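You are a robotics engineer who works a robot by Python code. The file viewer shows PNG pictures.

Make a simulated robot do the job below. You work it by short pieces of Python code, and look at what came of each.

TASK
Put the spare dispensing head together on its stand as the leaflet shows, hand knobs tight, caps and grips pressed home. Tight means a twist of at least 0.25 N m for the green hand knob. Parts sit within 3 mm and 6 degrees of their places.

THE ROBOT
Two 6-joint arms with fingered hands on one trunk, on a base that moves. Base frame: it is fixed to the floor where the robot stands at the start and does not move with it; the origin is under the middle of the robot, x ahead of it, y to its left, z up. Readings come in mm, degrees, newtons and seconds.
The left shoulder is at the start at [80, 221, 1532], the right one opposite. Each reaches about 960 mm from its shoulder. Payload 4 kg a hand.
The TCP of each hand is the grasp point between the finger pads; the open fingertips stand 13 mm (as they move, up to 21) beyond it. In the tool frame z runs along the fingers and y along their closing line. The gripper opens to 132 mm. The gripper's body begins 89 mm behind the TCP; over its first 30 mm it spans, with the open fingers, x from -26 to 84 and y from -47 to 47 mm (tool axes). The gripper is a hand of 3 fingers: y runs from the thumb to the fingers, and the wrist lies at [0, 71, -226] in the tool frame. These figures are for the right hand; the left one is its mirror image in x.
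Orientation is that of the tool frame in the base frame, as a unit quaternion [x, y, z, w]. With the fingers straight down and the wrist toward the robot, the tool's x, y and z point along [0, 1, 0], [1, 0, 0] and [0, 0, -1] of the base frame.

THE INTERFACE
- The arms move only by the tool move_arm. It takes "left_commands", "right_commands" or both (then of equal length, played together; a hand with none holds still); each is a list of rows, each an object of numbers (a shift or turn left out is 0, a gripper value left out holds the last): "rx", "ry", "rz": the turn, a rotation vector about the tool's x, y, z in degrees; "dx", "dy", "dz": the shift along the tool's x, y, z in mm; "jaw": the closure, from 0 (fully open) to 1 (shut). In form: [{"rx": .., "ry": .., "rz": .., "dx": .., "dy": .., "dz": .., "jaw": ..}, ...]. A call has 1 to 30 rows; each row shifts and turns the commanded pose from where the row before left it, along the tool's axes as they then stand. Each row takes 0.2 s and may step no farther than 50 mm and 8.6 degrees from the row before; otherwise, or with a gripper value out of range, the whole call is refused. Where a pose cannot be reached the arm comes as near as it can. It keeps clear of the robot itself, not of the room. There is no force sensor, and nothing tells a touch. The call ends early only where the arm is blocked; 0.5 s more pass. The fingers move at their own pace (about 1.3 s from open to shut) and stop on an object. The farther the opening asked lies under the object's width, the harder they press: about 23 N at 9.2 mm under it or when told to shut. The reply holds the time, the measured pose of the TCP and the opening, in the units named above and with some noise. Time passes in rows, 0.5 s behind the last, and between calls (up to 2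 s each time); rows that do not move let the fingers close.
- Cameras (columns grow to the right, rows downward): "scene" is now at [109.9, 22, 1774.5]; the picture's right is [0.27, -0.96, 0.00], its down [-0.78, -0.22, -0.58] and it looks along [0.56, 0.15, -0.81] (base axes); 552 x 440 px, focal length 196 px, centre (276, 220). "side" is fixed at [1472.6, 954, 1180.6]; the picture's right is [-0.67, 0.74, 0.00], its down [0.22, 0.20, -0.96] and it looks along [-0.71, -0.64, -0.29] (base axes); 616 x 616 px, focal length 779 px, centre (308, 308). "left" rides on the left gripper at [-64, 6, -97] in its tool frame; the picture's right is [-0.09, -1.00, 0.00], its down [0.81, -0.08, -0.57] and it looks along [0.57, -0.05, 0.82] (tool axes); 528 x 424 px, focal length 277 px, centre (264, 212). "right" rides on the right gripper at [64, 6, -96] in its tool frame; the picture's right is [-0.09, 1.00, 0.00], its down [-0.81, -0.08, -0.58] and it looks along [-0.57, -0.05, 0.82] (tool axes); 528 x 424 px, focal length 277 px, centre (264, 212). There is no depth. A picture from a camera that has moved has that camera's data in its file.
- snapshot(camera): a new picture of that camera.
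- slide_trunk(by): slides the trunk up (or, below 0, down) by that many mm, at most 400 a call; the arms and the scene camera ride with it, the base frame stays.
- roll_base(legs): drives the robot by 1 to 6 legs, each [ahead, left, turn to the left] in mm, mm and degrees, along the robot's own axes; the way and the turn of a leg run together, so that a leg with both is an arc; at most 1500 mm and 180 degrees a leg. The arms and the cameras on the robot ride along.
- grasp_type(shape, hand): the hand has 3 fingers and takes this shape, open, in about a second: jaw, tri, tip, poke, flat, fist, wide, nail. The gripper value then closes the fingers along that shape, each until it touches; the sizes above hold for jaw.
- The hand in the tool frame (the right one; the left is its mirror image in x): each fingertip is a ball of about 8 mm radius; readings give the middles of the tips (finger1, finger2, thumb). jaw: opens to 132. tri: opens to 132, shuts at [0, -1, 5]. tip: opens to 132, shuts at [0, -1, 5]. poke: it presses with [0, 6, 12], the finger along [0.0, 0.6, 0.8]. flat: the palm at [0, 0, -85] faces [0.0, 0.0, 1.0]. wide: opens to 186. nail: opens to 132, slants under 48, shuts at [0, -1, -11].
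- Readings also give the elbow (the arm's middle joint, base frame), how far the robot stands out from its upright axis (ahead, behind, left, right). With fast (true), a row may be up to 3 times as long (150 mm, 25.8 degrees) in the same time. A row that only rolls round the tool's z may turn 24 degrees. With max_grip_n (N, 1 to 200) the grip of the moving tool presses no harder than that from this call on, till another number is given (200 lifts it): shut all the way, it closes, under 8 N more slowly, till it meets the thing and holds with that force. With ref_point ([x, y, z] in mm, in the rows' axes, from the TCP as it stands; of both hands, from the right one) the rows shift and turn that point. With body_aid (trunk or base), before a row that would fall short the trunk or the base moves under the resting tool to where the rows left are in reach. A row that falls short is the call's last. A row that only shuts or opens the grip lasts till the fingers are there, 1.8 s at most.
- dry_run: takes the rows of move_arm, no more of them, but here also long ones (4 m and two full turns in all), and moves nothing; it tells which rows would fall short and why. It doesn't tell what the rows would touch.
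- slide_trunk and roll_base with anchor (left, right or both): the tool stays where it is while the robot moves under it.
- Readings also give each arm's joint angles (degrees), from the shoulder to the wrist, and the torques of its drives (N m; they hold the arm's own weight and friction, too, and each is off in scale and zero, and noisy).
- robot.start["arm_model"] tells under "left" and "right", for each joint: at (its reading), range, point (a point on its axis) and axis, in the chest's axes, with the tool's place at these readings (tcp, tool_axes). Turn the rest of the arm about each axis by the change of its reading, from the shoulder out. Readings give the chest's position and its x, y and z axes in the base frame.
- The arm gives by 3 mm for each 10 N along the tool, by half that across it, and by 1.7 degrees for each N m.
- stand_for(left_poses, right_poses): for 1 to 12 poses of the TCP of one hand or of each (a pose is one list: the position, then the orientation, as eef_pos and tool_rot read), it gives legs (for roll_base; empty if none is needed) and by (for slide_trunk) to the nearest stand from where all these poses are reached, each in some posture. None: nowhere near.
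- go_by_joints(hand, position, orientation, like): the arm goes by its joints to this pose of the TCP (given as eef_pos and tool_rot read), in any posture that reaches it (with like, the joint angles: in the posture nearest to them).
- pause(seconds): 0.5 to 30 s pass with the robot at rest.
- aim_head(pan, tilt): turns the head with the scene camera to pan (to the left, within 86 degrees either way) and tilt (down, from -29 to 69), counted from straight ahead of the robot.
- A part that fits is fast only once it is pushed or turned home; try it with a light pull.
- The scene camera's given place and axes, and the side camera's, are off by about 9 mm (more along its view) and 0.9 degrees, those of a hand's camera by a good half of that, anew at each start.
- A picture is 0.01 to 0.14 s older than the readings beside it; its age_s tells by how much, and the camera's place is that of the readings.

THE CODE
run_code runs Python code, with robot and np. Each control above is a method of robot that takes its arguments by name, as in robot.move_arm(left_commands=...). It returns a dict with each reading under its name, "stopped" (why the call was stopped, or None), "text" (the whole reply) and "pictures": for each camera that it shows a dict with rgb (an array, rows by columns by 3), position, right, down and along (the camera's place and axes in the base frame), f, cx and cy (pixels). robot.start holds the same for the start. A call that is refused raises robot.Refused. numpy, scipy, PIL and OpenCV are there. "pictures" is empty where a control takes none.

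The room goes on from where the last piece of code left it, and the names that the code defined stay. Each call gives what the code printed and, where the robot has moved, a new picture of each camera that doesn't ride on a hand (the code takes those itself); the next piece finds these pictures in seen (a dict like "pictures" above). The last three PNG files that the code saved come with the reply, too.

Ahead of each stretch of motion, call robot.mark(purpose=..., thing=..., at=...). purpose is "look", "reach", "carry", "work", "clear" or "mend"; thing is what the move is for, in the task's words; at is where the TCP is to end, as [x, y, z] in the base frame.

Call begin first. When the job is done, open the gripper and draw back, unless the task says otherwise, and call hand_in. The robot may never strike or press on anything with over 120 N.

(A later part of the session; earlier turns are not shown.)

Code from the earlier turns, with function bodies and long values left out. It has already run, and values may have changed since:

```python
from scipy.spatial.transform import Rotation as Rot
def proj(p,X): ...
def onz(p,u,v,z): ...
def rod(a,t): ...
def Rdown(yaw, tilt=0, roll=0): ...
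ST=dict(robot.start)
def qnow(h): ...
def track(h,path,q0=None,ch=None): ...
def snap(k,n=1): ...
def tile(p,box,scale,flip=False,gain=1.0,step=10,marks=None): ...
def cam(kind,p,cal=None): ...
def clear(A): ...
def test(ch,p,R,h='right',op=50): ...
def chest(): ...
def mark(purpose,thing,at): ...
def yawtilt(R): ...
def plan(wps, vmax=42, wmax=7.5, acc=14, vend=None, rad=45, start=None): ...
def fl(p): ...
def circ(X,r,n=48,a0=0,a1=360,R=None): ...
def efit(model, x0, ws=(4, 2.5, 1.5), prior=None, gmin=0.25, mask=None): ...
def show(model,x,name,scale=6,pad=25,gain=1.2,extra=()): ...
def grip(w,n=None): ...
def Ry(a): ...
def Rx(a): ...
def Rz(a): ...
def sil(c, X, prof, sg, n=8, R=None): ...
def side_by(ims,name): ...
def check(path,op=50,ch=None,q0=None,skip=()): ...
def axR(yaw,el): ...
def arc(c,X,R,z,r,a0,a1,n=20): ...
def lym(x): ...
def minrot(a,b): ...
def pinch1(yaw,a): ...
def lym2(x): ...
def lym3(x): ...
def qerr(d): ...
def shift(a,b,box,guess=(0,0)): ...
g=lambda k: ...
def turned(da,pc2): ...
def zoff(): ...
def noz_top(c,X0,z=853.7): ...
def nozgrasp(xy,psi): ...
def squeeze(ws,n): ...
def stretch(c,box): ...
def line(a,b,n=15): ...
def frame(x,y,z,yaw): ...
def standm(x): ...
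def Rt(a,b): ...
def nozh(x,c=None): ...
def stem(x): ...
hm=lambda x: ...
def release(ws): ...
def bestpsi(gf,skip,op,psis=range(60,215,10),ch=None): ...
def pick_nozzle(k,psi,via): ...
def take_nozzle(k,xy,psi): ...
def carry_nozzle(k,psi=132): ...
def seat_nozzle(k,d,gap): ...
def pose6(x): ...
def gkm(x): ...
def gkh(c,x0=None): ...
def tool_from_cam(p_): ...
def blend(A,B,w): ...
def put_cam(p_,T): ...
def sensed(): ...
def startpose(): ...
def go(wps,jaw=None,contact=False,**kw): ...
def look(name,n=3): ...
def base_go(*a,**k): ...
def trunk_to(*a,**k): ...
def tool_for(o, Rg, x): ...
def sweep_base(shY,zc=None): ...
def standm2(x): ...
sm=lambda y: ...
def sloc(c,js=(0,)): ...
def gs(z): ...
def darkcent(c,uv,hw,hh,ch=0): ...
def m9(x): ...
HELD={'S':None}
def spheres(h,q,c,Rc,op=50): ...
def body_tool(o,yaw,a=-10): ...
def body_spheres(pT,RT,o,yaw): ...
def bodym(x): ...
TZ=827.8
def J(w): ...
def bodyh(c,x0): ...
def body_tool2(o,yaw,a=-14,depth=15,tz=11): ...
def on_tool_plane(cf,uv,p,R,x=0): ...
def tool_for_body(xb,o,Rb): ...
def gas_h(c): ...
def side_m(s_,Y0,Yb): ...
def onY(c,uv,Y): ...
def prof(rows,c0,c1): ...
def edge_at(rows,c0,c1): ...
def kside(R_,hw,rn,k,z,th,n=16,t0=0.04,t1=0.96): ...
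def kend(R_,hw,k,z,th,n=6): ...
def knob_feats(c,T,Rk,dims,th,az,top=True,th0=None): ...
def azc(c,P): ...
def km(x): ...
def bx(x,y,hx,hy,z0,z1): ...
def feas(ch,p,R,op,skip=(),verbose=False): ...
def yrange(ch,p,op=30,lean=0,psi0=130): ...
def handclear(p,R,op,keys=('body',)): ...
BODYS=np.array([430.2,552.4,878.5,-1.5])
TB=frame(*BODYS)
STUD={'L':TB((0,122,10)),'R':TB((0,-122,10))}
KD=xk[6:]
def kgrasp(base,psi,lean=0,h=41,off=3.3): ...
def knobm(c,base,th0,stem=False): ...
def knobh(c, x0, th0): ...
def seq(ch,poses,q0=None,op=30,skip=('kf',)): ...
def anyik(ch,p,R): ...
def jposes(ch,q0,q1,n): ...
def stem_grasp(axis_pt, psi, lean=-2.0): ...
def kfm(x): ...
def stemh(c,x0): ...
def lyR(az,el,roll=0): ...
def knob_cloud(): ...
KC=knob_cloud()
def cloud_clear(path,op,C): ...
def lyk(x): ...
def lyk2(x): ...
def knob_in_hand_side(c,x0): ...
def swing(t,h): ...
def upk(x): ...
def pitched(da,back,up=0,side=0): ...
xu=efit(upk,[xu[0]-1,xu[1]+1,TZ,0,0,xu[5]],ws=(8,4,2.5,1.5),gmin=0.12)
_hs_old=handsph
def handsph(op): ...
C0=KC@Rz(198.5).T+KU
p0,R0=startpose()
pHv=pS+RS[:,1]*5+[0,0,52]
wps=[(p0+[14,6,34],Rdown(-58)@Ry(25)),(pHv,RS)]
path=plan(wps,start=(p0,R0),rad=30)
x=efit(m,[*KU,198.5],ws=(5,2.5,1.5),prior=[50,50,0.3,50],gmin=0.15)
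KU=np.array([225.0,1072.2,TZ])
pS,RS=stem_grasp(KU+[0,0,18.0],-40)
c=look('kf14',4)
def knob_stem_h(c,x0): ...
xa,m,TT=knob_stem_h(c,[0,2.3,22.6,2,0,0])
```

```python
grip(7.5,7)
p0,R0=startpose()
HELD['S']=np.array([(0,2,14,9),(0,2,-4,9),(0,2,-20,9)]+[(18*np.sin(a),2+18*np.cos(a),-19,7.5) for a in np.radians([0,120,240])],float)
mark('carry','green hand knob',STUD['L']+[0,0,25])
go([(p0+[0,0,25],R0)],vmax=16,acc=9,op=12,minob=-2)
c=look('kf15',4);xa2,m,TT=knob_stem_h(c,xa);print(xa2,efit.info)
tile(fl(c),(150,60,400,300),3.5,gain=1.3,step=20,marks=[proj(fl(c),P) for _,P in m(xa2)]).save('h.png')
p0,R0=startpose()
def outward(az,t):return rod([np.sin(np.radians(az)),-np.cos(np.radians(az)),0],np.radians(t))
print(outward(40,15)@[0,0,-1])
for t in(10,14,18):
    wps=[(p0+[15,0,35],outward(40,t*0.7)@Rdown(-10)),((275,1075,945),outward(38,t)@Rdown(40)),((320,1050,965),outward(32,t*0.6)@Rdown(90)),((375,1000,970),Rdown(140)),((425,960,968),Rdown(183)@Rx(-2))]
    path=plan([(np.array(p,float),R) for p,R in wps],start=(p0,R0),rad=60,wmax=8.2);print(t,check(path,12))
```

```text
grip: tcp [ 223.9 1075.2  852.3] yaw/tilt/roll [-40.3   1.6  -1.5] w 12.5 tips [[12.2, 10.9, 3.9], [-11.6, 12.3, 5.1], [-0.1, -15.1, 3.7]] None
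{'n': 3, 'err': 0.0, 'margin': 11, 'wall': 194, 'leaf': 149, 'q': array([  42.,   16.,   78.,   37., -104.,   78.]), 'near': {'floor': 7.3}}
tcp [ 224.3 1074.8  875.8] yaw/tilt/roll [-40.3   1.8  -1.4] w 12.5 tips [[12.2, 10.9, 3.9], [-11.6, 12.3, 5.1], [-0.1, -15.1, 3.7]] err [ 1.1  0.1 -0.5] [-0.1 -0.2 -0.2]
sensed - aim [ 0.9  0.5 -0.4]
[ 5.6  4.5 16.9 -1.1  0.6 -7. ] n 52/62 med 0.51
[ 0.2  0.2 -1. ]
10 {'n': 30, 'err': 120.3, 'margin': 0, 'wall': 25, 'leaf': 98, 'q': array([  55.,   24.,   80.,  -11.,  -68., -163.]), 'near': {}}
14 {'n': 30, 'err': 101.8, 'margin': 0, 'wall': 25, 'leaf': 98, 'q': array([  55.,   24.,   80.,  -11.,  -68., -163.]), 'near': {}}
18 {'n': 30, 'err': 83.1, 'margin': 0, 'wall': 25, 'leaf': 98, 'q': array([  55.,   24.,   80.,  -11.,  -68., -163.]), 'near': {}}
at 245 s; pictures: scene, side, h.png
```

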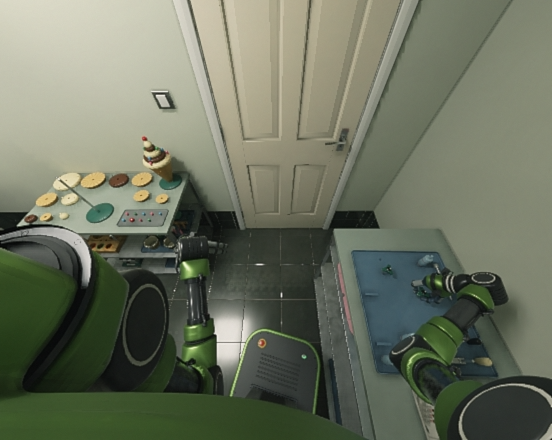

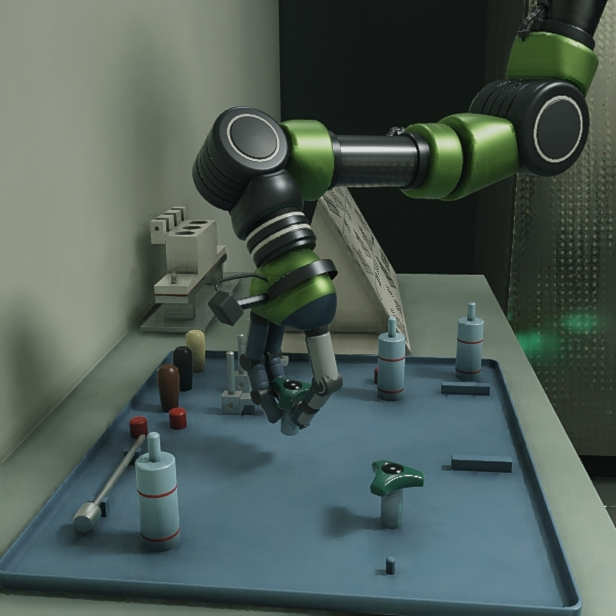

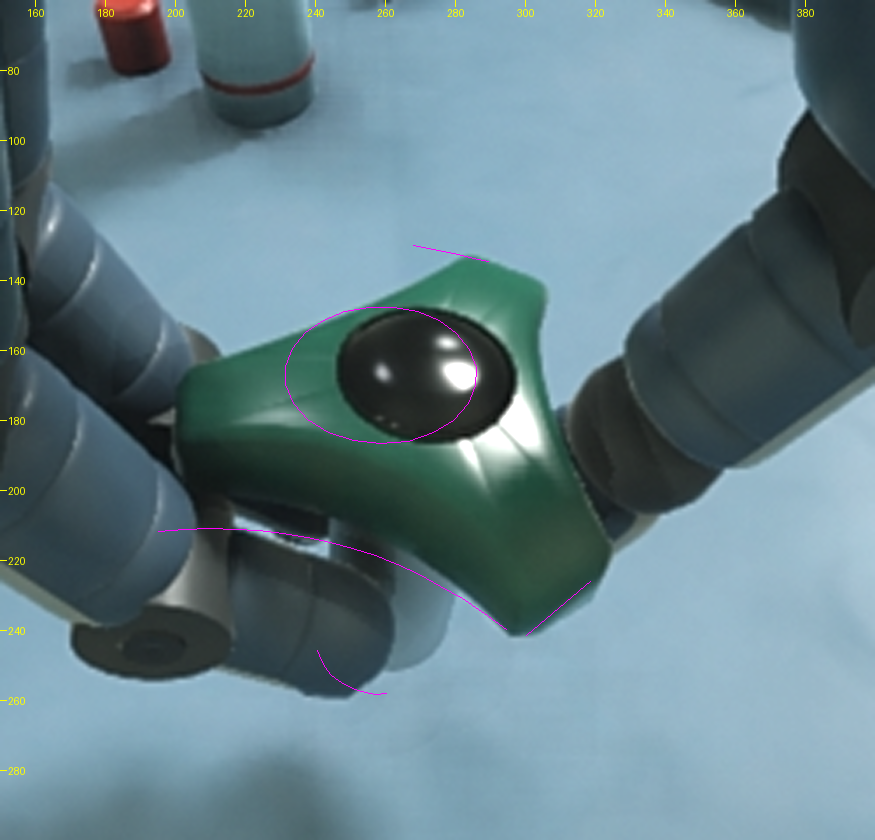

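```python
xa2,m,TT=knob_stem_h(c,[0,3.5,22.8,-6,0,0]);print(xa2,efit.info)
tile(fl(c),(150,60,400,300),3.5,gain=1.3,step=20,marks=[proj(fl(c),P) for _,P in m(xa2)]).save('h.png')
B0=np.array([[0,1,0],[1,0,0],[0,0,-1.]])
def tool_for_knob(xa,foot,psi):
    Rrel=Rot.from_rotvec(np.radians(xa[3:6])).as_matrix()@B0;R=Rz(psi)@Rrel.T;return np.array(foot,float)-R@xa[:3],R
ch=chest();pE,RE=tool_for_knob(xa2,(425,965,950),182);qE=test(ch,pE,RE,op=12);print(qE,yawtilt(RE))
pa=p0+[5,0,25];qa=track('right',[(pa,R0)],None,ch)[-1,:6];print(qa)
Lj=jposes(ch,qa,qE[0],14)
for p,R in Lj:print(p.round(),R[:,2].round(2),round(np.degrees(np.arctan2(R[1,1],R[0,1]))))
```

```text
[ 0.8  4.8 20.2 -6.7 -1.5 -0.9] n 56/62 med 0.21
(array([  52.3,   20.2,   85. ,  -18.6,  -62. , -157.1]), 14.94349081580097, (np.float64(28.80389392478685), np.float64(112.7090618815522))) (np.float64(-178.7951389749236), np.float64(6.756709929494805), np.float64(-1.3381192741118686))
[  42.7   16.4   81.    37.5 -106.7   80.2]
[ 269. 1088.  904.] [ 0.2  0.1 -1. ] -30
[ 306. 1102.  914.] [ 0.4  0.2 -0.9] -21
[ 335. 1115.  929.] [ 0.5  0.4 -0.8] -11
[ 357. 1127.  945.] [ 0.5  0.5 -0.7] 1
[ 370. 1136.  961.] [ 0.5  0.6 -0.6] 17
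[ 377. 1142.  974.] [ 0.5  0.7 -0.5] 40
[ 379. 1144.  981.] [ 0.4  0.8 -0.5] 71
[ 378. 1139.  983.] [ 0.3  0.8 -0.5] 100
[ 376. 1128.  981.] [ 0.2  0.8 -0.6] 120
[ 377. 1108.  974.] [ 0.1  0.7 -0.7] 135
[ 382. 1081.  967.] [ 0.   0.6 -0.8] 147
[ 392. 1048.  962.] [ 0.   0.4 -0.9] 158
[ 407. 1008.  962.] [ 0.1  0.2 -1. ] 169
[427. 966. 971.] [ 0.1 -0.  -1. ] -179
at 245 s; pictures: h.png
```

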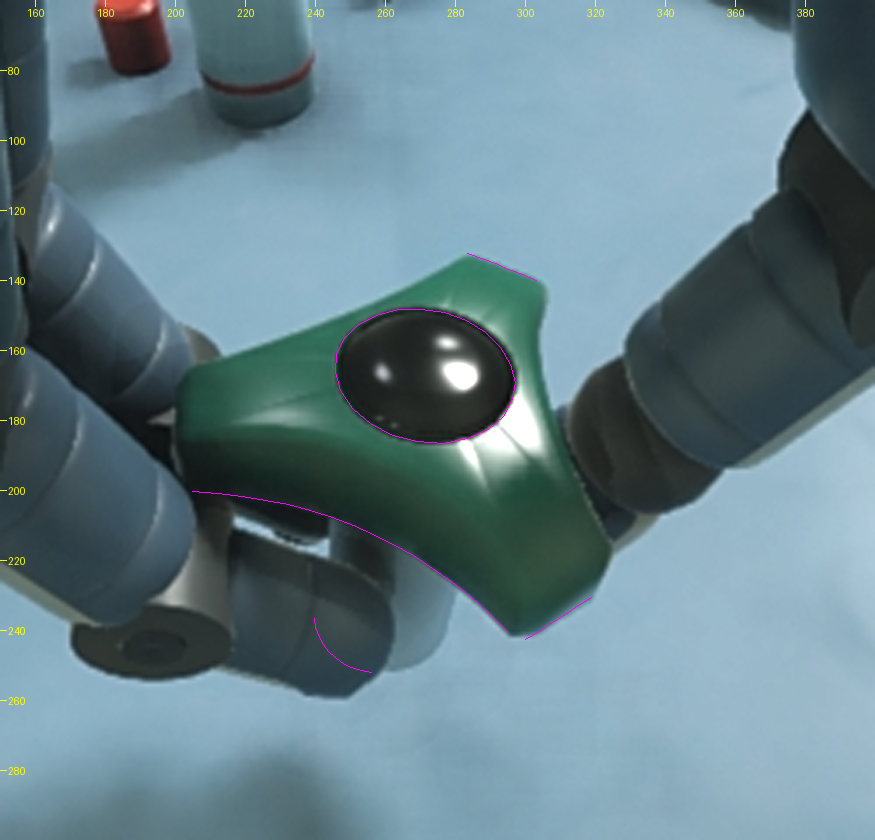

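```python
for t in(22,26,30,34):
    az=40
    wps=[(p0+[18,3,22],outward(az,t*0.45)@Rdown(-20)),((275,1085,915),outward(az,t*0.9)@Rdown(10)),((295,1088,925),outward(az,t)@Rdown(40)),((318,1080,938),outward(az,t*0.9)@Rdown(70)),((345,1055,955),outward(az,t*0.5)@Rdown(105)),((385,1010,968),outward(az,3)@Rdown(145)),(pE,RE)]
    path=plan([(np.array(p,float),R) for p,R in wps],start=(p0,R0),rad=60,wmax=8.2);r_=check(path,12);print(t,r_,np.abs(np.diff(check.tr[:,:6],axis=0)).max(0))
    if r_['err']<0.3 and r_['margin']>=3:break
```

```text
22 {'n': 30, 'err': 26.5, 'margin': 0, 'wall': 29, 'leaf': 113, 'q': array([  52.,   20.,   85.,  -19.,  -62., -157.]), 'near': {}} [1.8 1.  1.3 5.6 5.2 9.1]
26 {'n': 31, 'err': 6.1, 'margin': 0, 'wall': 29, 'leaf': 113, 'q': array([  52.,   20.,   85.,  -19.,  -62., -157.]), 'near': {}} [1.8 1.  1.5 5.4 5.1 8.8]
30 {'n': 31, 'err': 0.0, 'margin': 2, 'wall': 29, 'leaf': 113, 'q': array([  52.,   20.,   85.,  -19.,  -62., -157.]), 'near': {}} [1.8 1.1 2.  5.3 5.1 8.9]
34 {'n': 31, 'err': 0.0, 'margin': 6, 'wall': 29, 'leaf': 113, 'q': array([  52.,   20.,   85.,  -19.,  -62., -157.]), 'near': {}} [1.8 1.4 2.4 5.3 5.2 9.1]
at 245 s; pictures: none, as the robot has not moved
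```

```python
go(wps,rad=60,wmax=8.2,op=12,acc=11)
c=look('kf16',3);xa3,m,TT=knob_stem_h(c,xa2);print(xa3,efit.info,ST['right_width'])
assert ST['right_width']>9.5
sw=sweep_base(512);print(sw);assert sw.min()>12
base_go(512)
c=look('kf17',4);xa4,m,TT=knob_stem_h(c,xa3);o,Rk=TT(xa4);print(xa4,efit.info,o,Rk[:,2]*57.3,chest()[0])
s_=cam('side',snap('side',6));box=(130,180,230,310)
cf=fl(c)
side_by([tile(cf,(150,100,420,424),2.7,gain=1.3,step=20,marks=[proj(cf,P) for _,P in m(xa4)]+[proj(cf,TB(circ((0,122,27.5),3,16))),proj(cf,TB(circ((0,122,10),4.7,16)))]),tile(stretch(s_,box),box,7)],'h.png')
```

```text
{'n': 32, 'err': 0.0, 'margin': 6, 'wall': 29, 'leaf': 113, 'q': array([  52.,   20.,   85.,  -19.,  -62., -157.]), 'near': {}}
tcp [430.  965.1 969.9] yaw/tilt/roll [-179.     6.5   -1.1] w 12.1 tips [[11.6, 10.0, 4.5], [-11.6, 12.3, 5.1], [-0.1, -15.1, 3.7]] err [ 2.7 -1.2 -0.7] [ 0.3  0.2 -0.1]
sensed - aim [ 1.8 -0.  -0.2]
[-1.4  6.2 21.4 -8.4 -3.  -1.9] n 56/62 med 0.16 12.1
[26.6 39.  46. ]
base [-376.6  492.6   75.5] None tcp [421.8 713.5 970.5] yaw/tilt/roll [-178.1    6.6   -0.9] w 12.2 tips [[11.6, 10.0, 4.5], [-11.6, 12.3, 5.1], [-0.1, -15.1, 3.7]]
[-1.3  5.9 21.4 -8.2 -2.9 -1.8] n 56/62 med 0.24 [417.6 713.8 948.6] [ 1.8 -1.5 57.3] [-375.1  495.  1471.6]
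at 256 s; pictures: scene, side, h.png
```

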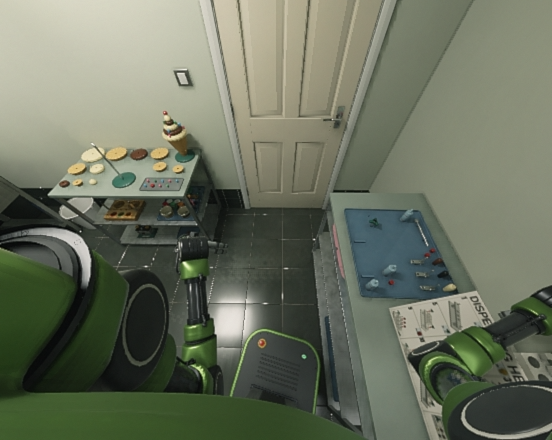

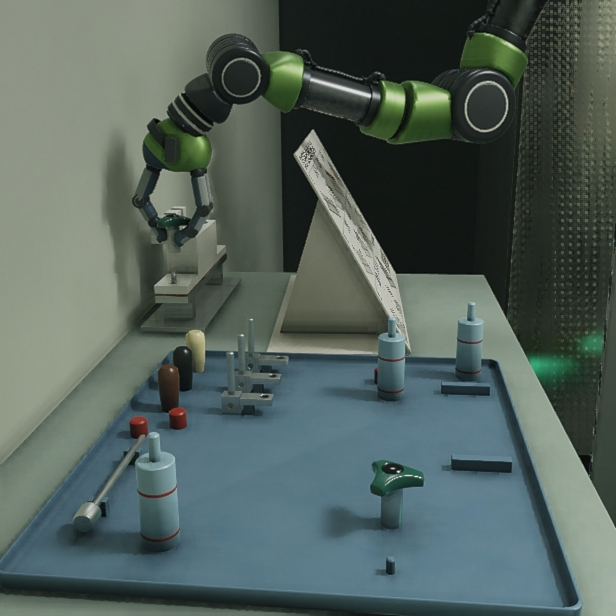

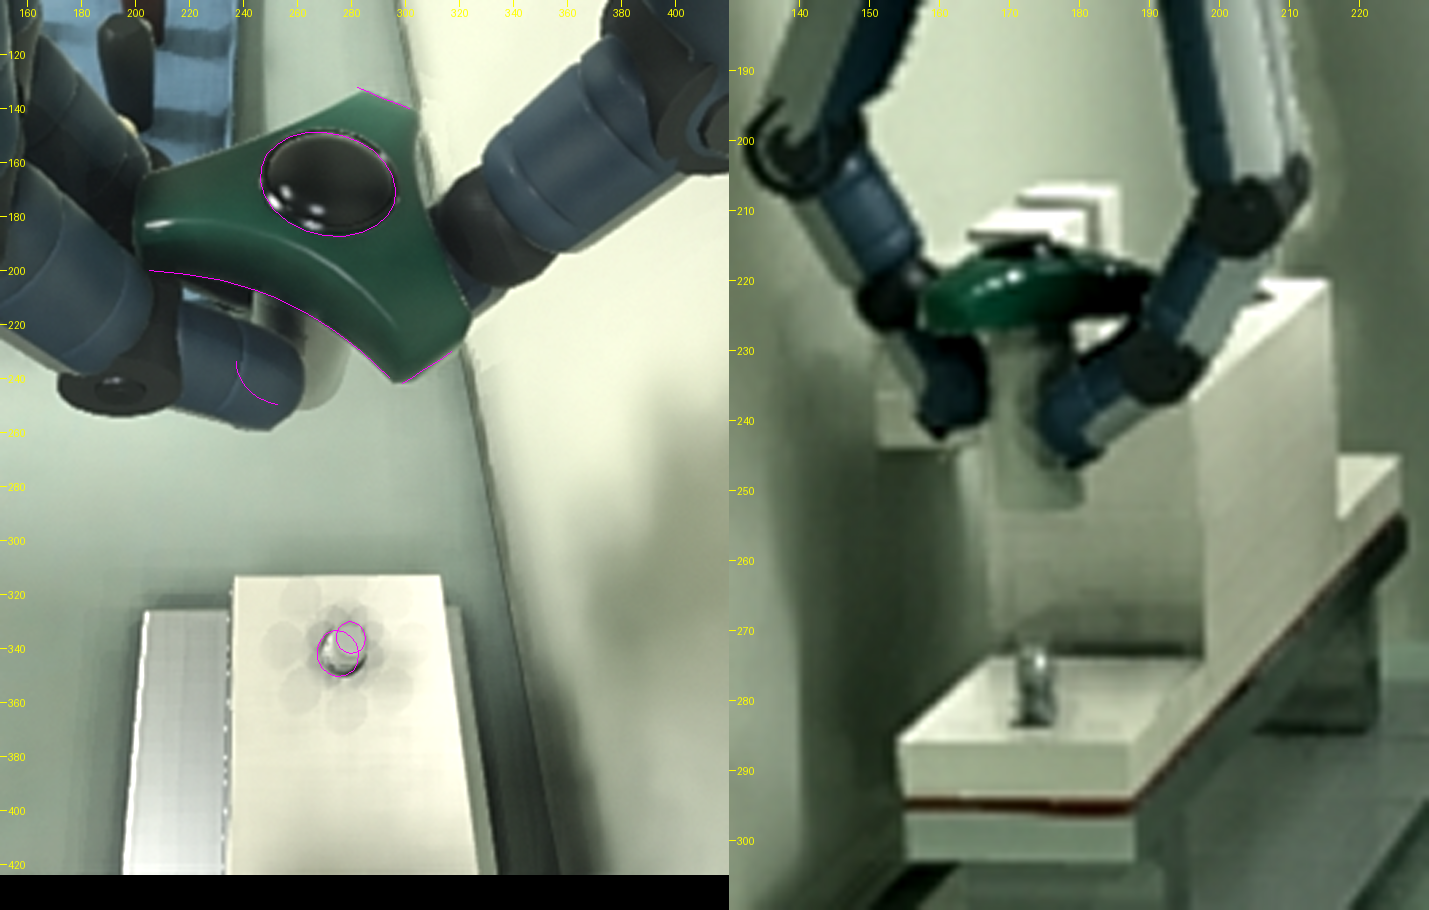

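```python
def knob_stem_h(c,x0,s_=None,ws=(6,3,1.5)):
    p,R=c['tool']
    def TT(x):return p+R@x[:3],R@Rot.from_rotvec(np.radians(x[3:6])).as_matrix()@B0
    o,Rk=TT(np.array(x0,float));d=Rk.T@(c['position']-o);az=np.degrees(np.arctan2(d[1],d[0]))
    def m(x):
        o,Rk=TT(x);T=lambda P:np.asarray(P,float)@Rk.T+o
        F=knob_feats(c,T,Rk,KD,0,az,th0=0);M=F[:-4]+F[-1:]+[(c,arc(c,o,Rk,0.2,8.7,8,80,14)),(c,sil(c,o,((1,8.7),(7,8.7)),1,R=Rk))]
        return M
    x=efit(m,x0,ws=ws,gmin=0.1,prior=[50,50,50,5,5,20]);return x,m,TT
xa4,m,TT=knob_stem_h(c,[0,4,22,-6,0,-1]);o,Rk=TT(xa4);print(xa4,efit.info,o,Rk[:,2]*57.3)
def earm(c,g_):
    def m(x):
        T=frame(x[0],x[1],BODYS[2]+10+x[2],x[3])
        return [(c,T(line((-22,g_*16,0),(22,g_*16,0),20))),(c,T(line((24,g_*14,0),(24,-g_*30,0),20))),(c,T(line((-24,g_*14,0),(-24,-g_*30,0),20)))]
    return m
me=earm(c,1);xe=efit(me,[*STUD['L'][:2],0,-1.5],ws=(4,2.5,1.5),prior=[50,50,0.3,5],gmin=0.1);print('ear hole by edges',xe,efit.info)
cf=fl(c);box=(225,200,325,360)
a=tile(stretch(cf,box),box,6,marks=[proj(cf,P) for _,P in m(xa4)+me(xe)]+[proj(cf,circ((xe[0],xe[1],906),3,16)),proj(cf,circ((xe[0],xe[1],888.5),4.7,16))]);b=tile(cf,(260,320,295,360),20,step=5)
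side_by([a,b],'h.png')
G=s_['rgb'].astype(float).mean(2);print(G[247:252,163:186].mean(0).round());print(G[276:282,166:182].mean(0).round())
print(proj(s_,np.array([o,[xe[0],xe[1],896]])))
```

```text
[-0.5  3.6 22.2 -5.9 -1.3  0.8] n 74/74 med 0.19 [420.  713.  948.1] [-0.7 -0.2 57.3]
ear hole by edges [434.1 674.4   2.5  -1.2] n 60/60 med 0.12
[100. 110. 111. 103. 105.  95.  93.  94.  93.  90.  88.  84.  78.  73.  72.  68.  67.  84. 106. 105. 104. 104. 105.]
[145. 136. 131. 130. 125.  88.  62.  67.  80.  74.  92. 114. 115. 116. 121. 121.]
[[174.2 250.5]
 [173.  279.9]]
at 256 s; pictures: h.png
```

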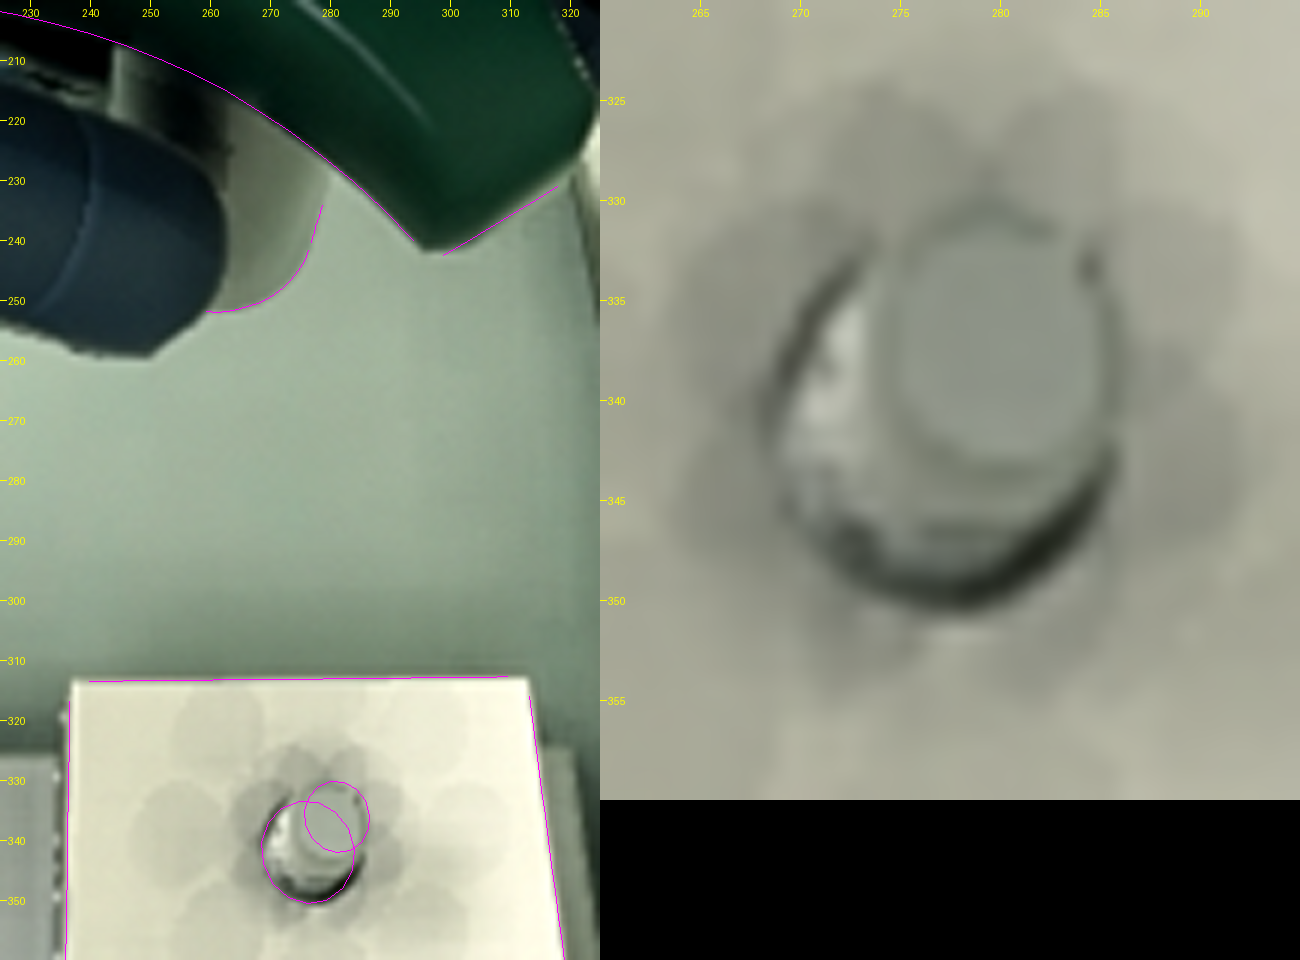

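```python
st=onz(cf,280,337.2,906.5);print(st)
xaU=xa4+[-0.5,0,0.9,0,0,0]
p1,R1=tool_for_knob(xaU,(433.0,st[1],914.5),184)
p0,R0=startpose()
go([(p1+[0,3,9],R1),(p1,R1)],vmax=20,acc=9,vend=5,rad=8,op=12,skip=('stand',),minob=1)
def knob_vs_stud(name,g_,xa):
    c=look(name,4);s_=cam('side',snap('side',8));cf=fl(c)
    xa,m,TT=knob_stem_h(c,xa,ws=(3,2,1.5));o,Rk=TT(xa);print('in hand',xa,efit.info,'foot',o,'tilt',Rk[:2,2]*57.3)
    return c,s_,cf,xa,m,o,Rk
c,s_,cf,xa5,m,o,Rk=knob_vs_stud('kL1',1,xa4)
def me(x):
    T=frame(x[0],x[1],BODYS[2]+10+x[2],x[3])
    return [(c,T(line((14,16,0),(22,16,0),8))),(c,T(line((24,14,0),(24,-40,0),20))),(c,T(line((-24,-8,0),(-24,-45,0),20))),(c,T(line((-22,-54,58),(20,-54,58),20)))]
xe=efit(me,[433.5,674.2,0,-1.5],ws=(4,2.5,1.5),prior=[50,50,0.5,2],gmin=0.1);print('ear hole by edges',xe,efit.info)
box=(190,150,350,424);box2=(150,235,200,300)
side_by([tile(stretch(cf,box),box,3.3,step=20,marks=[proj(cf,P) for _,P in m(xa5)+me(xe)]+[proj(cf,circ((433.3,st[1],906.5),3,16))]),tile(stretch(s_,box2),box2,14,step=5)],'h.png')
G=s_['rgb'].astype(float).mean(2);print(G[266:270,163:186].mean(0).round());print(G[277:282,166:182].mean(0).round());print(proj(s_,np.array([o,[433,674,896]])))
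```

```text
[433.3 673.7 906.5]
{'n': 5, 'err': 0.0, 'margin': 7, 'wall': 17, 'leaf': 15, 'q': array([  58.,   20.,   80.,  -13.,  -56., -165.]), 'near': {}}
tcp [433.5 674.5 938.4] yaw/tilt/roll [-175.2    6.    -0.6] w 12.2 tips [[11.6, 10.0, 4.5], [-11.6, 12.3, 5.1], [-0.1, -15.1, 3.7]] err [-0.8  1.   0.6] [ 0.3 -0.1 -0. ]
sensed - aim [-1.3  0.8  0.4]
in hand [-0.1  3.7 21.8 -6.  -1.3  0.7] n 74/74 med 0.18 foot [432.1 673.5 916. ] tilt [ 0.1 -0.1]
ear hole by edges [434.1 674.6   2.   -1.4] n 68/68 med 0.11
[69. 71. 74. 75. 76. 81. 83. 83. 84. 82. 80. 78. 74. 72. 70. 68. 66. 60. 60. 59. 60. 61. 59.]
[120. 115. 109. 107. 103.  81.  62.  63.  69.  59.  80.  99. 101. 104. 110. 113.]
[[173.7 266.3]
 [173.8 279.8]]
at 257 s; pictures: scene, side, h.png
```

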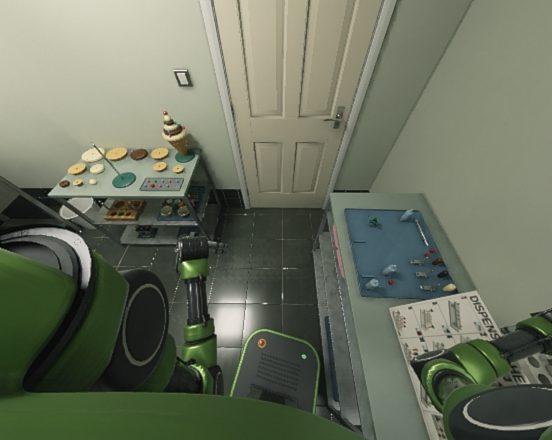

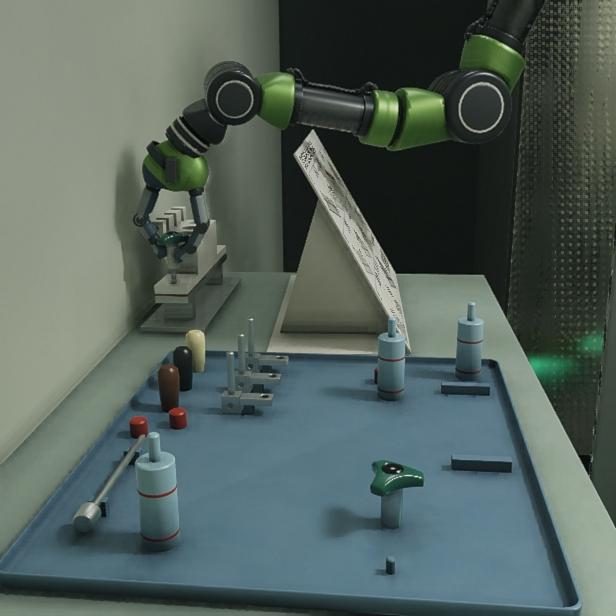

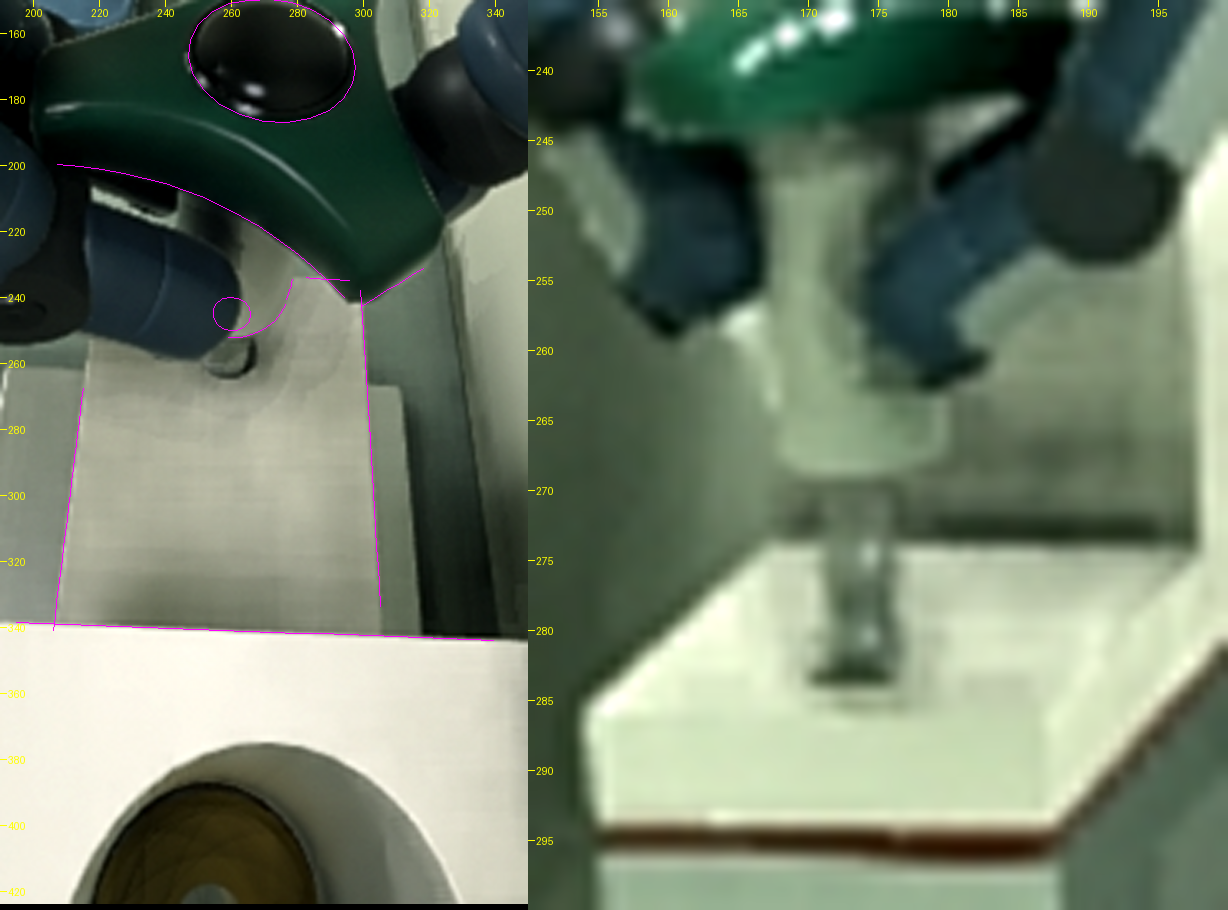

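```python
p0,R0=startpose()
go([(p0+[1.0,0.2,-4],R0),(p0+[1.0,0.2,-16.5],R0)],vmax=6,acc=5,vend=3,rad=2,op=12,skip=('stand',),minob=0,minleaf=4)
c,s_,cf,xa6,m,o,Rk=knob_vs_stud('kL2',1,xa5);print(ST['right_joint torques'])
box=(190,130,350,330);box2=(150,235,200,300)
side_by([tile(stretch(cf,box),box,4.4,step=20,marks=[proj(cf,P) for _,P in m(xa6)]),tile(stretch(s_,box2),box2,14,step=5)],'h.png')
```

```text
Traceback (most recent call last):
  File "code153", line 3, in <module>
    go([(p0+[1.0,0.2,-4],R0),(p0+[1.0,0.2,-16.5],R0)],vmax=6,acc=5,vend=3,rad=2,op=12,skip=('stand',),minob=0,minleaf=4)
    ~~^^^^^^^^^^^^^^^^^^^^^^^^^^^^^^^^^^^^^^^^^^^^^^^^^^^^^^^^^^^^^^^^^^^^^^^^^^^^^^^^^^^^^^^^^^^^^^^^^^^^^^^^^^^^^^^^^^
  File "code78", line 28, in go
    r=run(path,jaw,start=st,**kw);S_=sensed();go.last=path[-1];go.sensed=S_
  File "code36", line 12, in run
    assert c['err']<1.5 and c['leaf']>=minleaf and c['wall']>=minwall and all(v>=minob for v in c['near'].values()),c
           ^^^^^^^^^^^^^^^^^^^^^^^^^^^^^^^^^^^^^^^^^^^^^^^^^^^^^^^^^^^^^^^^^^^^^^^^^^^^^^^^^^^^^^^^^^^^^^^^^^^^^^^^
AssertionError: {'n': 4, 'err': 0.0, 'margin': 8, 'wall': 17, 'leaf': 3, 'q': array([  58.,   20.,   77.,  -13.,  -53., -164.]), 'near': {'body': 10.0}}
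at 257 s; pictures: none, as the robot has not moved
```

```python
p0,R0=startpose();c0,Rc0=chest()
for zc in(1472,1485,1495,1505,1515):
    ch=(np.r_[c0[:2],zc],Rc0);H_=HELD['S']
    a=[round(test(ch,p0+[0,0,-d],Rz(-dp)@R0,op=12)[2][1],1) for d in(16,25) for dp in(0,20,40)]
    HELD['S']=None;b=[yrange(ch,kgrasp(STUD['L'],130,0,44)[0],30,l) for l in(0,2)];HELD['S']=H_
    print(zc,a,b)
```

```text
1472 [np.float64(3.4), np.float64(6.8), np.float64(10.8), np.float64(-3.1), np.float64(0.5), np.float64(5.3)] [[(68, 'w'), (188, 'x')], [(70, 'w'), (188, 'x')]]
1485 [np.float64(6.8), np.float64(10.1), np.float64(15.9), np.float64(0.3), np.float64(3.9), np.float64(10.5)] [[(68, 'w'), (188, 'x')], [(72, 'x'), (188, 'j')]]
1495 [np.float64(9.5), np.float64(12.8), np.float64(19.8), np.float64(3.1), np.float64(6.6), np.float64(14.5)] [[(70, 'x'), (188, 'j')], [(76, 'x'), (188, 'j')]]
1505 [np.float64(12.3), np.float64(15.5), np.float64(23.9), np.float64(5.9), np.float64(9.4), np.float64(18.1)] [[(76, 'x'), (188, 'j')], [(82, 'x'), (188, 'j')]]
1515 [np.float64(15.1), np.float64(18.4), np.float64(26.8), np.float64(8.7), np.float64(12.2), np.float64(21.1)] [[(82, 'x'), (188, 'j')], [(86, 'x'), (188, 'j')]]
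at 257 s; pictures: none, as the robot has not moved
```

```python
A=spheres('right',qnow('right'),*chest(),12);d=[clear(a[None])[1] for a in A];idx=np.argsort(d)[:4];print([(A[i].round(),round(d[i],1)) for i in idx])
s_=cam('side',snap('side',6))
def outl(c,X,r):
    v=X-c['position'];v/=np.linalg.norm(v);e1=np.cross(v,[0,0,1.]);e1/=np.linalg.norm(e1);e2=np.cross(v,e1);t=np.linspace(0,2*np.pi,30)[:,None];return proj(c,X+r*(np.cos(t)*e1+np.sin(t)*e2))
mk=[outl(s_,A[i,:3],A[i,3]) for i in idx]+[proj(s_,line((246,354,1088),(246,782,1088),5))]+[proj(s_,np.array([[246,A[idx[0],1],1088.]]))]
tile(s_,(190,50,420,190),6,gain=1.4,marks=mk,step=20).save('s.png')
```

```text
[(array([ 252.,  641., 1139.,   36.]), np.float64(15.8)), (array([ 220.,  631., 1133.,   32.]), np.float64(20.3)), (array([ 285.,  652., 1146.,   41.]), np.float64(25.8)), (array([ 187.,  620., 1127.,   32.]), np.float64(38.7))]
at 257 s; pictures: s.png
```

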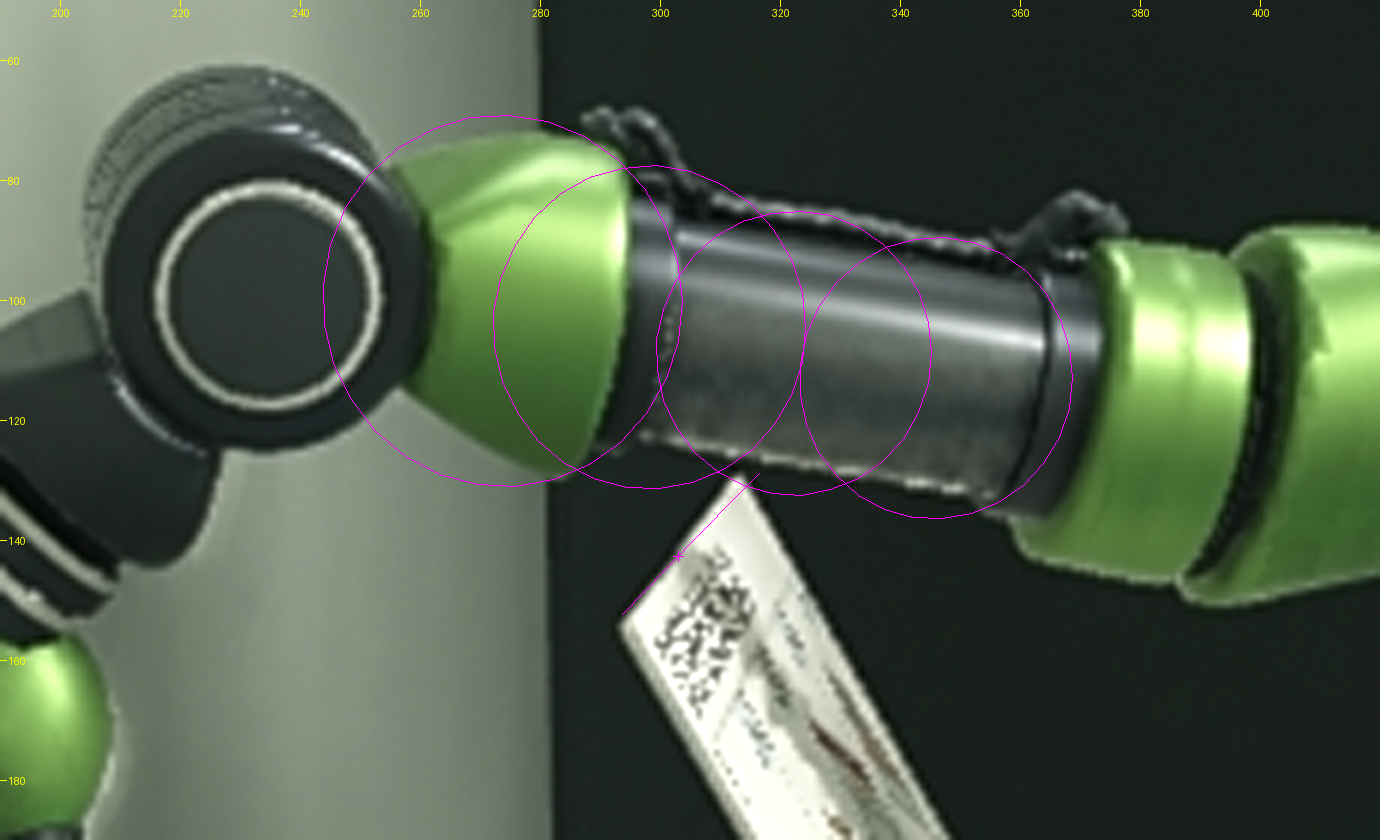

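```python
p0,R0=startpose()
go([(p0+[1.0,0.2,-4],R0),(p0+[1.0,0.2,-16.5],R0)],vmax=6,acc=5,vend=3,rad=2,op=12,skip=('stand',),minob=0,minleaf=0)
c,s_,cf,xa6,m,o,Rk=knob_vs_stud('kL2',1,xa5);print(ST['right_joint torques'])
box=(190,130,350,330);box2=(150,235,200,300)
side_by([tile(stretch(cf,box),box,4.4,step=20,marks=[proj(cf,P) for _,P in m(xa6)]),tile(stretch(s_,box2),box2,14,step=5)],'h.png')
```

```text
{'n': 4, 'err': 0.0, 'margin': 8, 'wall': 17, 'leaf': 3, 'q': array([  58.,   20.,   77.,  -13.,  -53., -164.]), 'near': {'body': 10.0}}
tcp [435.  673.2 922.2] yaw/tilt/roll [-175.2    5.9   -0.8] w 12.1 tips [[11.6, 10.0, 4.5], [-11.6, 12.3, 5.1], [-0.1, -15.1, 3.7]] err [ 0.4 -1.   0.6] [-0.1  0.1 -0. ]
sensed - aim [-0.1 -1.2  0.2]
in hand [-0.5  3.8 22.  -6.1 -1.7 -0.6] n 74/74 med 0.20 foot [433.  673.3 899.5] tilt [ 0.3 -0.3]
[0.57, 17.87, -0.15, 7.74, -0.25, 0.77, 0.09]
at 258 s; pictures: scene, side, h.png
```

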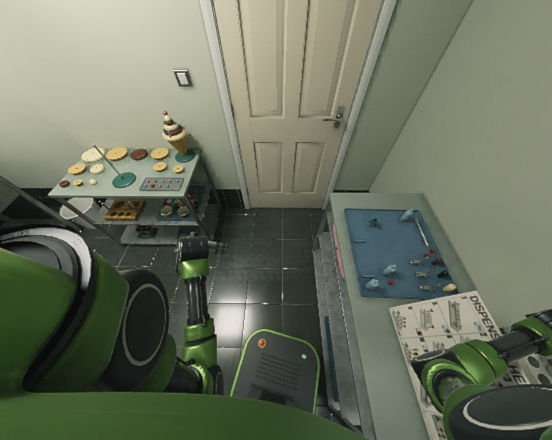

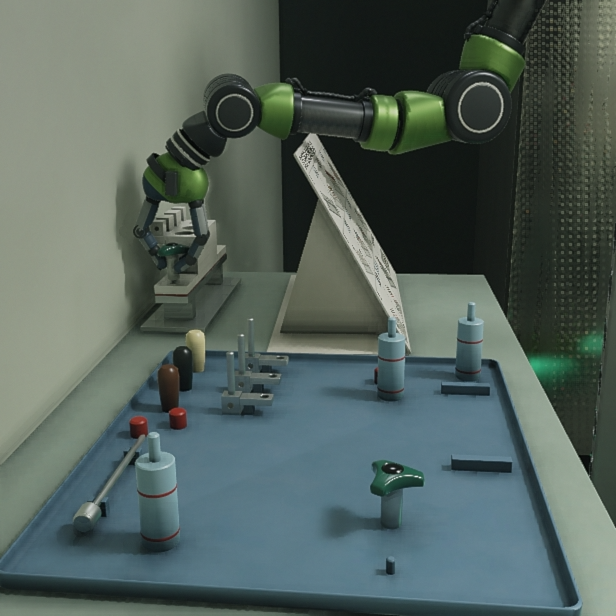

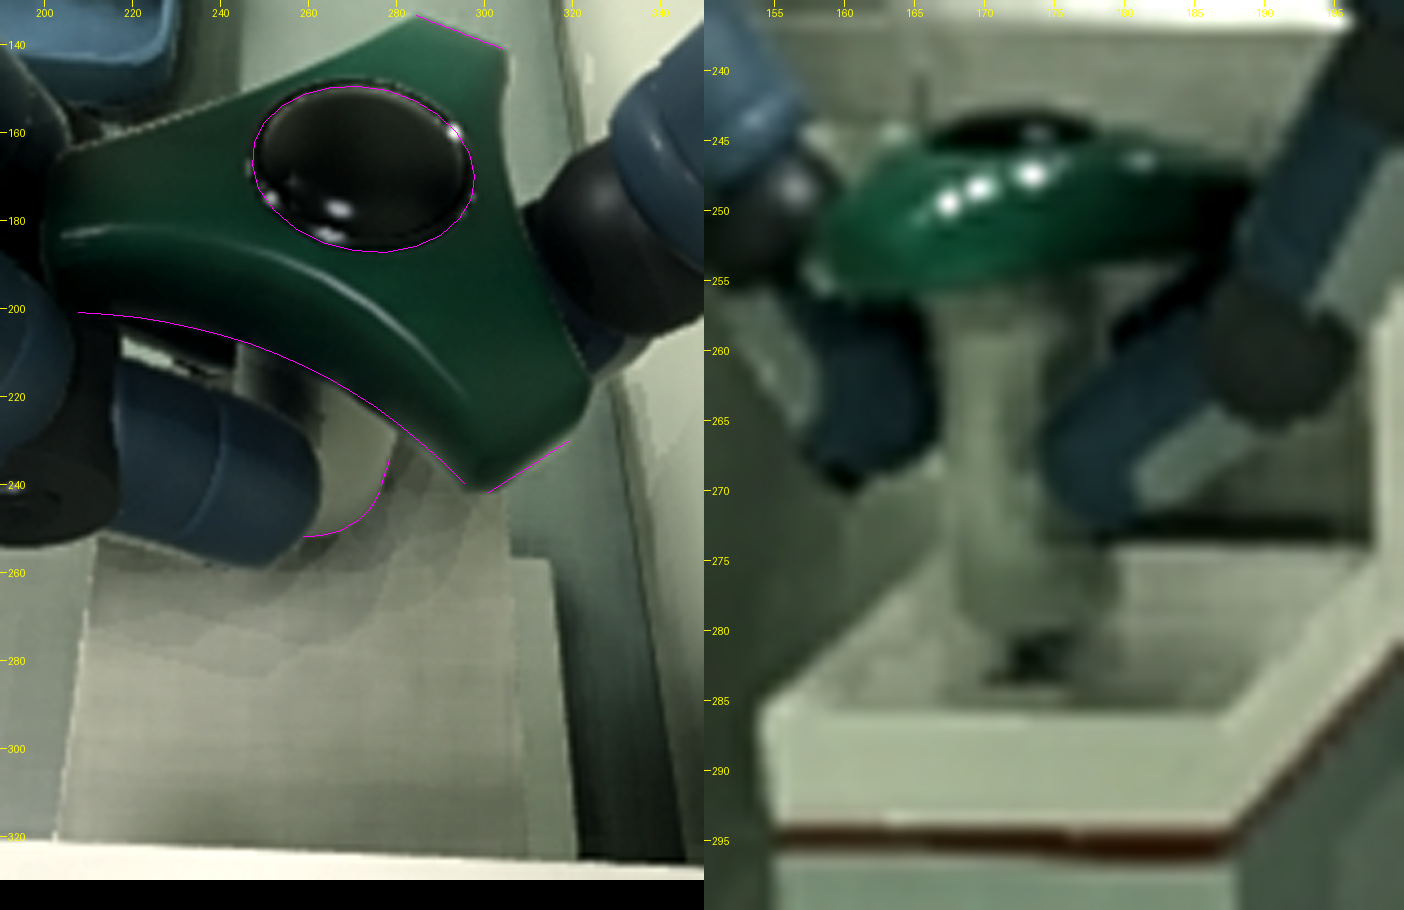

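```python
def turn_wps(p0,R0,ax,ang,dz=lambda t:0,n=None):
    n=n or max(2,int(abs(ang)/6));ax=np.r_[ax[:2],0]
    return [(ax+Rz(ang*t)@(p0-ax)+[0,0,dz(t)],Rz(ang*t)@R0) for t in np.arange(1,n+1)/n]
p0,R0=startpose();HELD['S']=None
wps=turn_wps(p0,R0,o,-48,lambda t:-np.interp(t,[0,0.2,1],[0,4.5,6]))
path=plan(wps,start=(p0,R0),rad=3,wmax=7,acc=10);print(check(path,12,skip=('stand',)))
print([round(handclear(p,R,12)[0],1) for p,R in wps])
mark('work','green hand knob',wps[-1][0])
go(wps,rad=3,wmax=7,acc=10,op=12,skip=('stand',),minob=0,minleaf=0)
c,s_,cf,xa7,m,o,Rk=knob_vs_stud('kL3',1,xa6);print(ST['right_joint torques'])
box=(190,130,350,330);box2=(150,235,200,300)
side_by([tile(stretch(cf,box),box,4.4,step=20,marks=[proj(cf,P) for _,P in m(xa7)]),tile(stretch(s_,box2),box2,14,step=5)],'h.png')
```

```text
{'n': 11, 'err': 0.0, 'margin': 10, 'wall': 17, 'leaf': 2, 'q': array([  52.,   29.,   62.,  -44.,  -76., -108.]), 'near': {'body': 10.8}}
[np.float64(16.1), np.float64(14.3), np.float64(14.1), np.float64(13.9), np.float64(13.6), np.float64(13.4), np.float64(13.2), np.float64(10.8)]
{'n': 11, 'err': 0.0, 'margin': 10, 'wall': 17, 'leaf': 2, 'q': array([  52.,   29.,   62.,  -44.,  -76., -108.]), 'near': {'body': 10.8}}
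tcp [433.4 673.  917.4] yaw/tilt/roll [136.9   3.6  -4.8] w 12.7 tips [[12.3, 10.4, 4.4], [-11.6, 12.3, 5.1], [0.3, -14.3, 2.9]] err [-0.7  0.7  1.7] [ 0.2 -0.2  0.1]
sensed - aim [-0.2  0.6  1.9]
in hand [ 0.1  4.3 20.7 -5.9 -1.4 -1.5] n 74/74 med 0.19 foot [432.1 673.7 895.8] tilt [-0.1 -0.2]
[0.75, 18.71, -0.26, 6.12, -0.77, 0.33, 0.18]
at 261 s; pictures: scene, side, h.png
```

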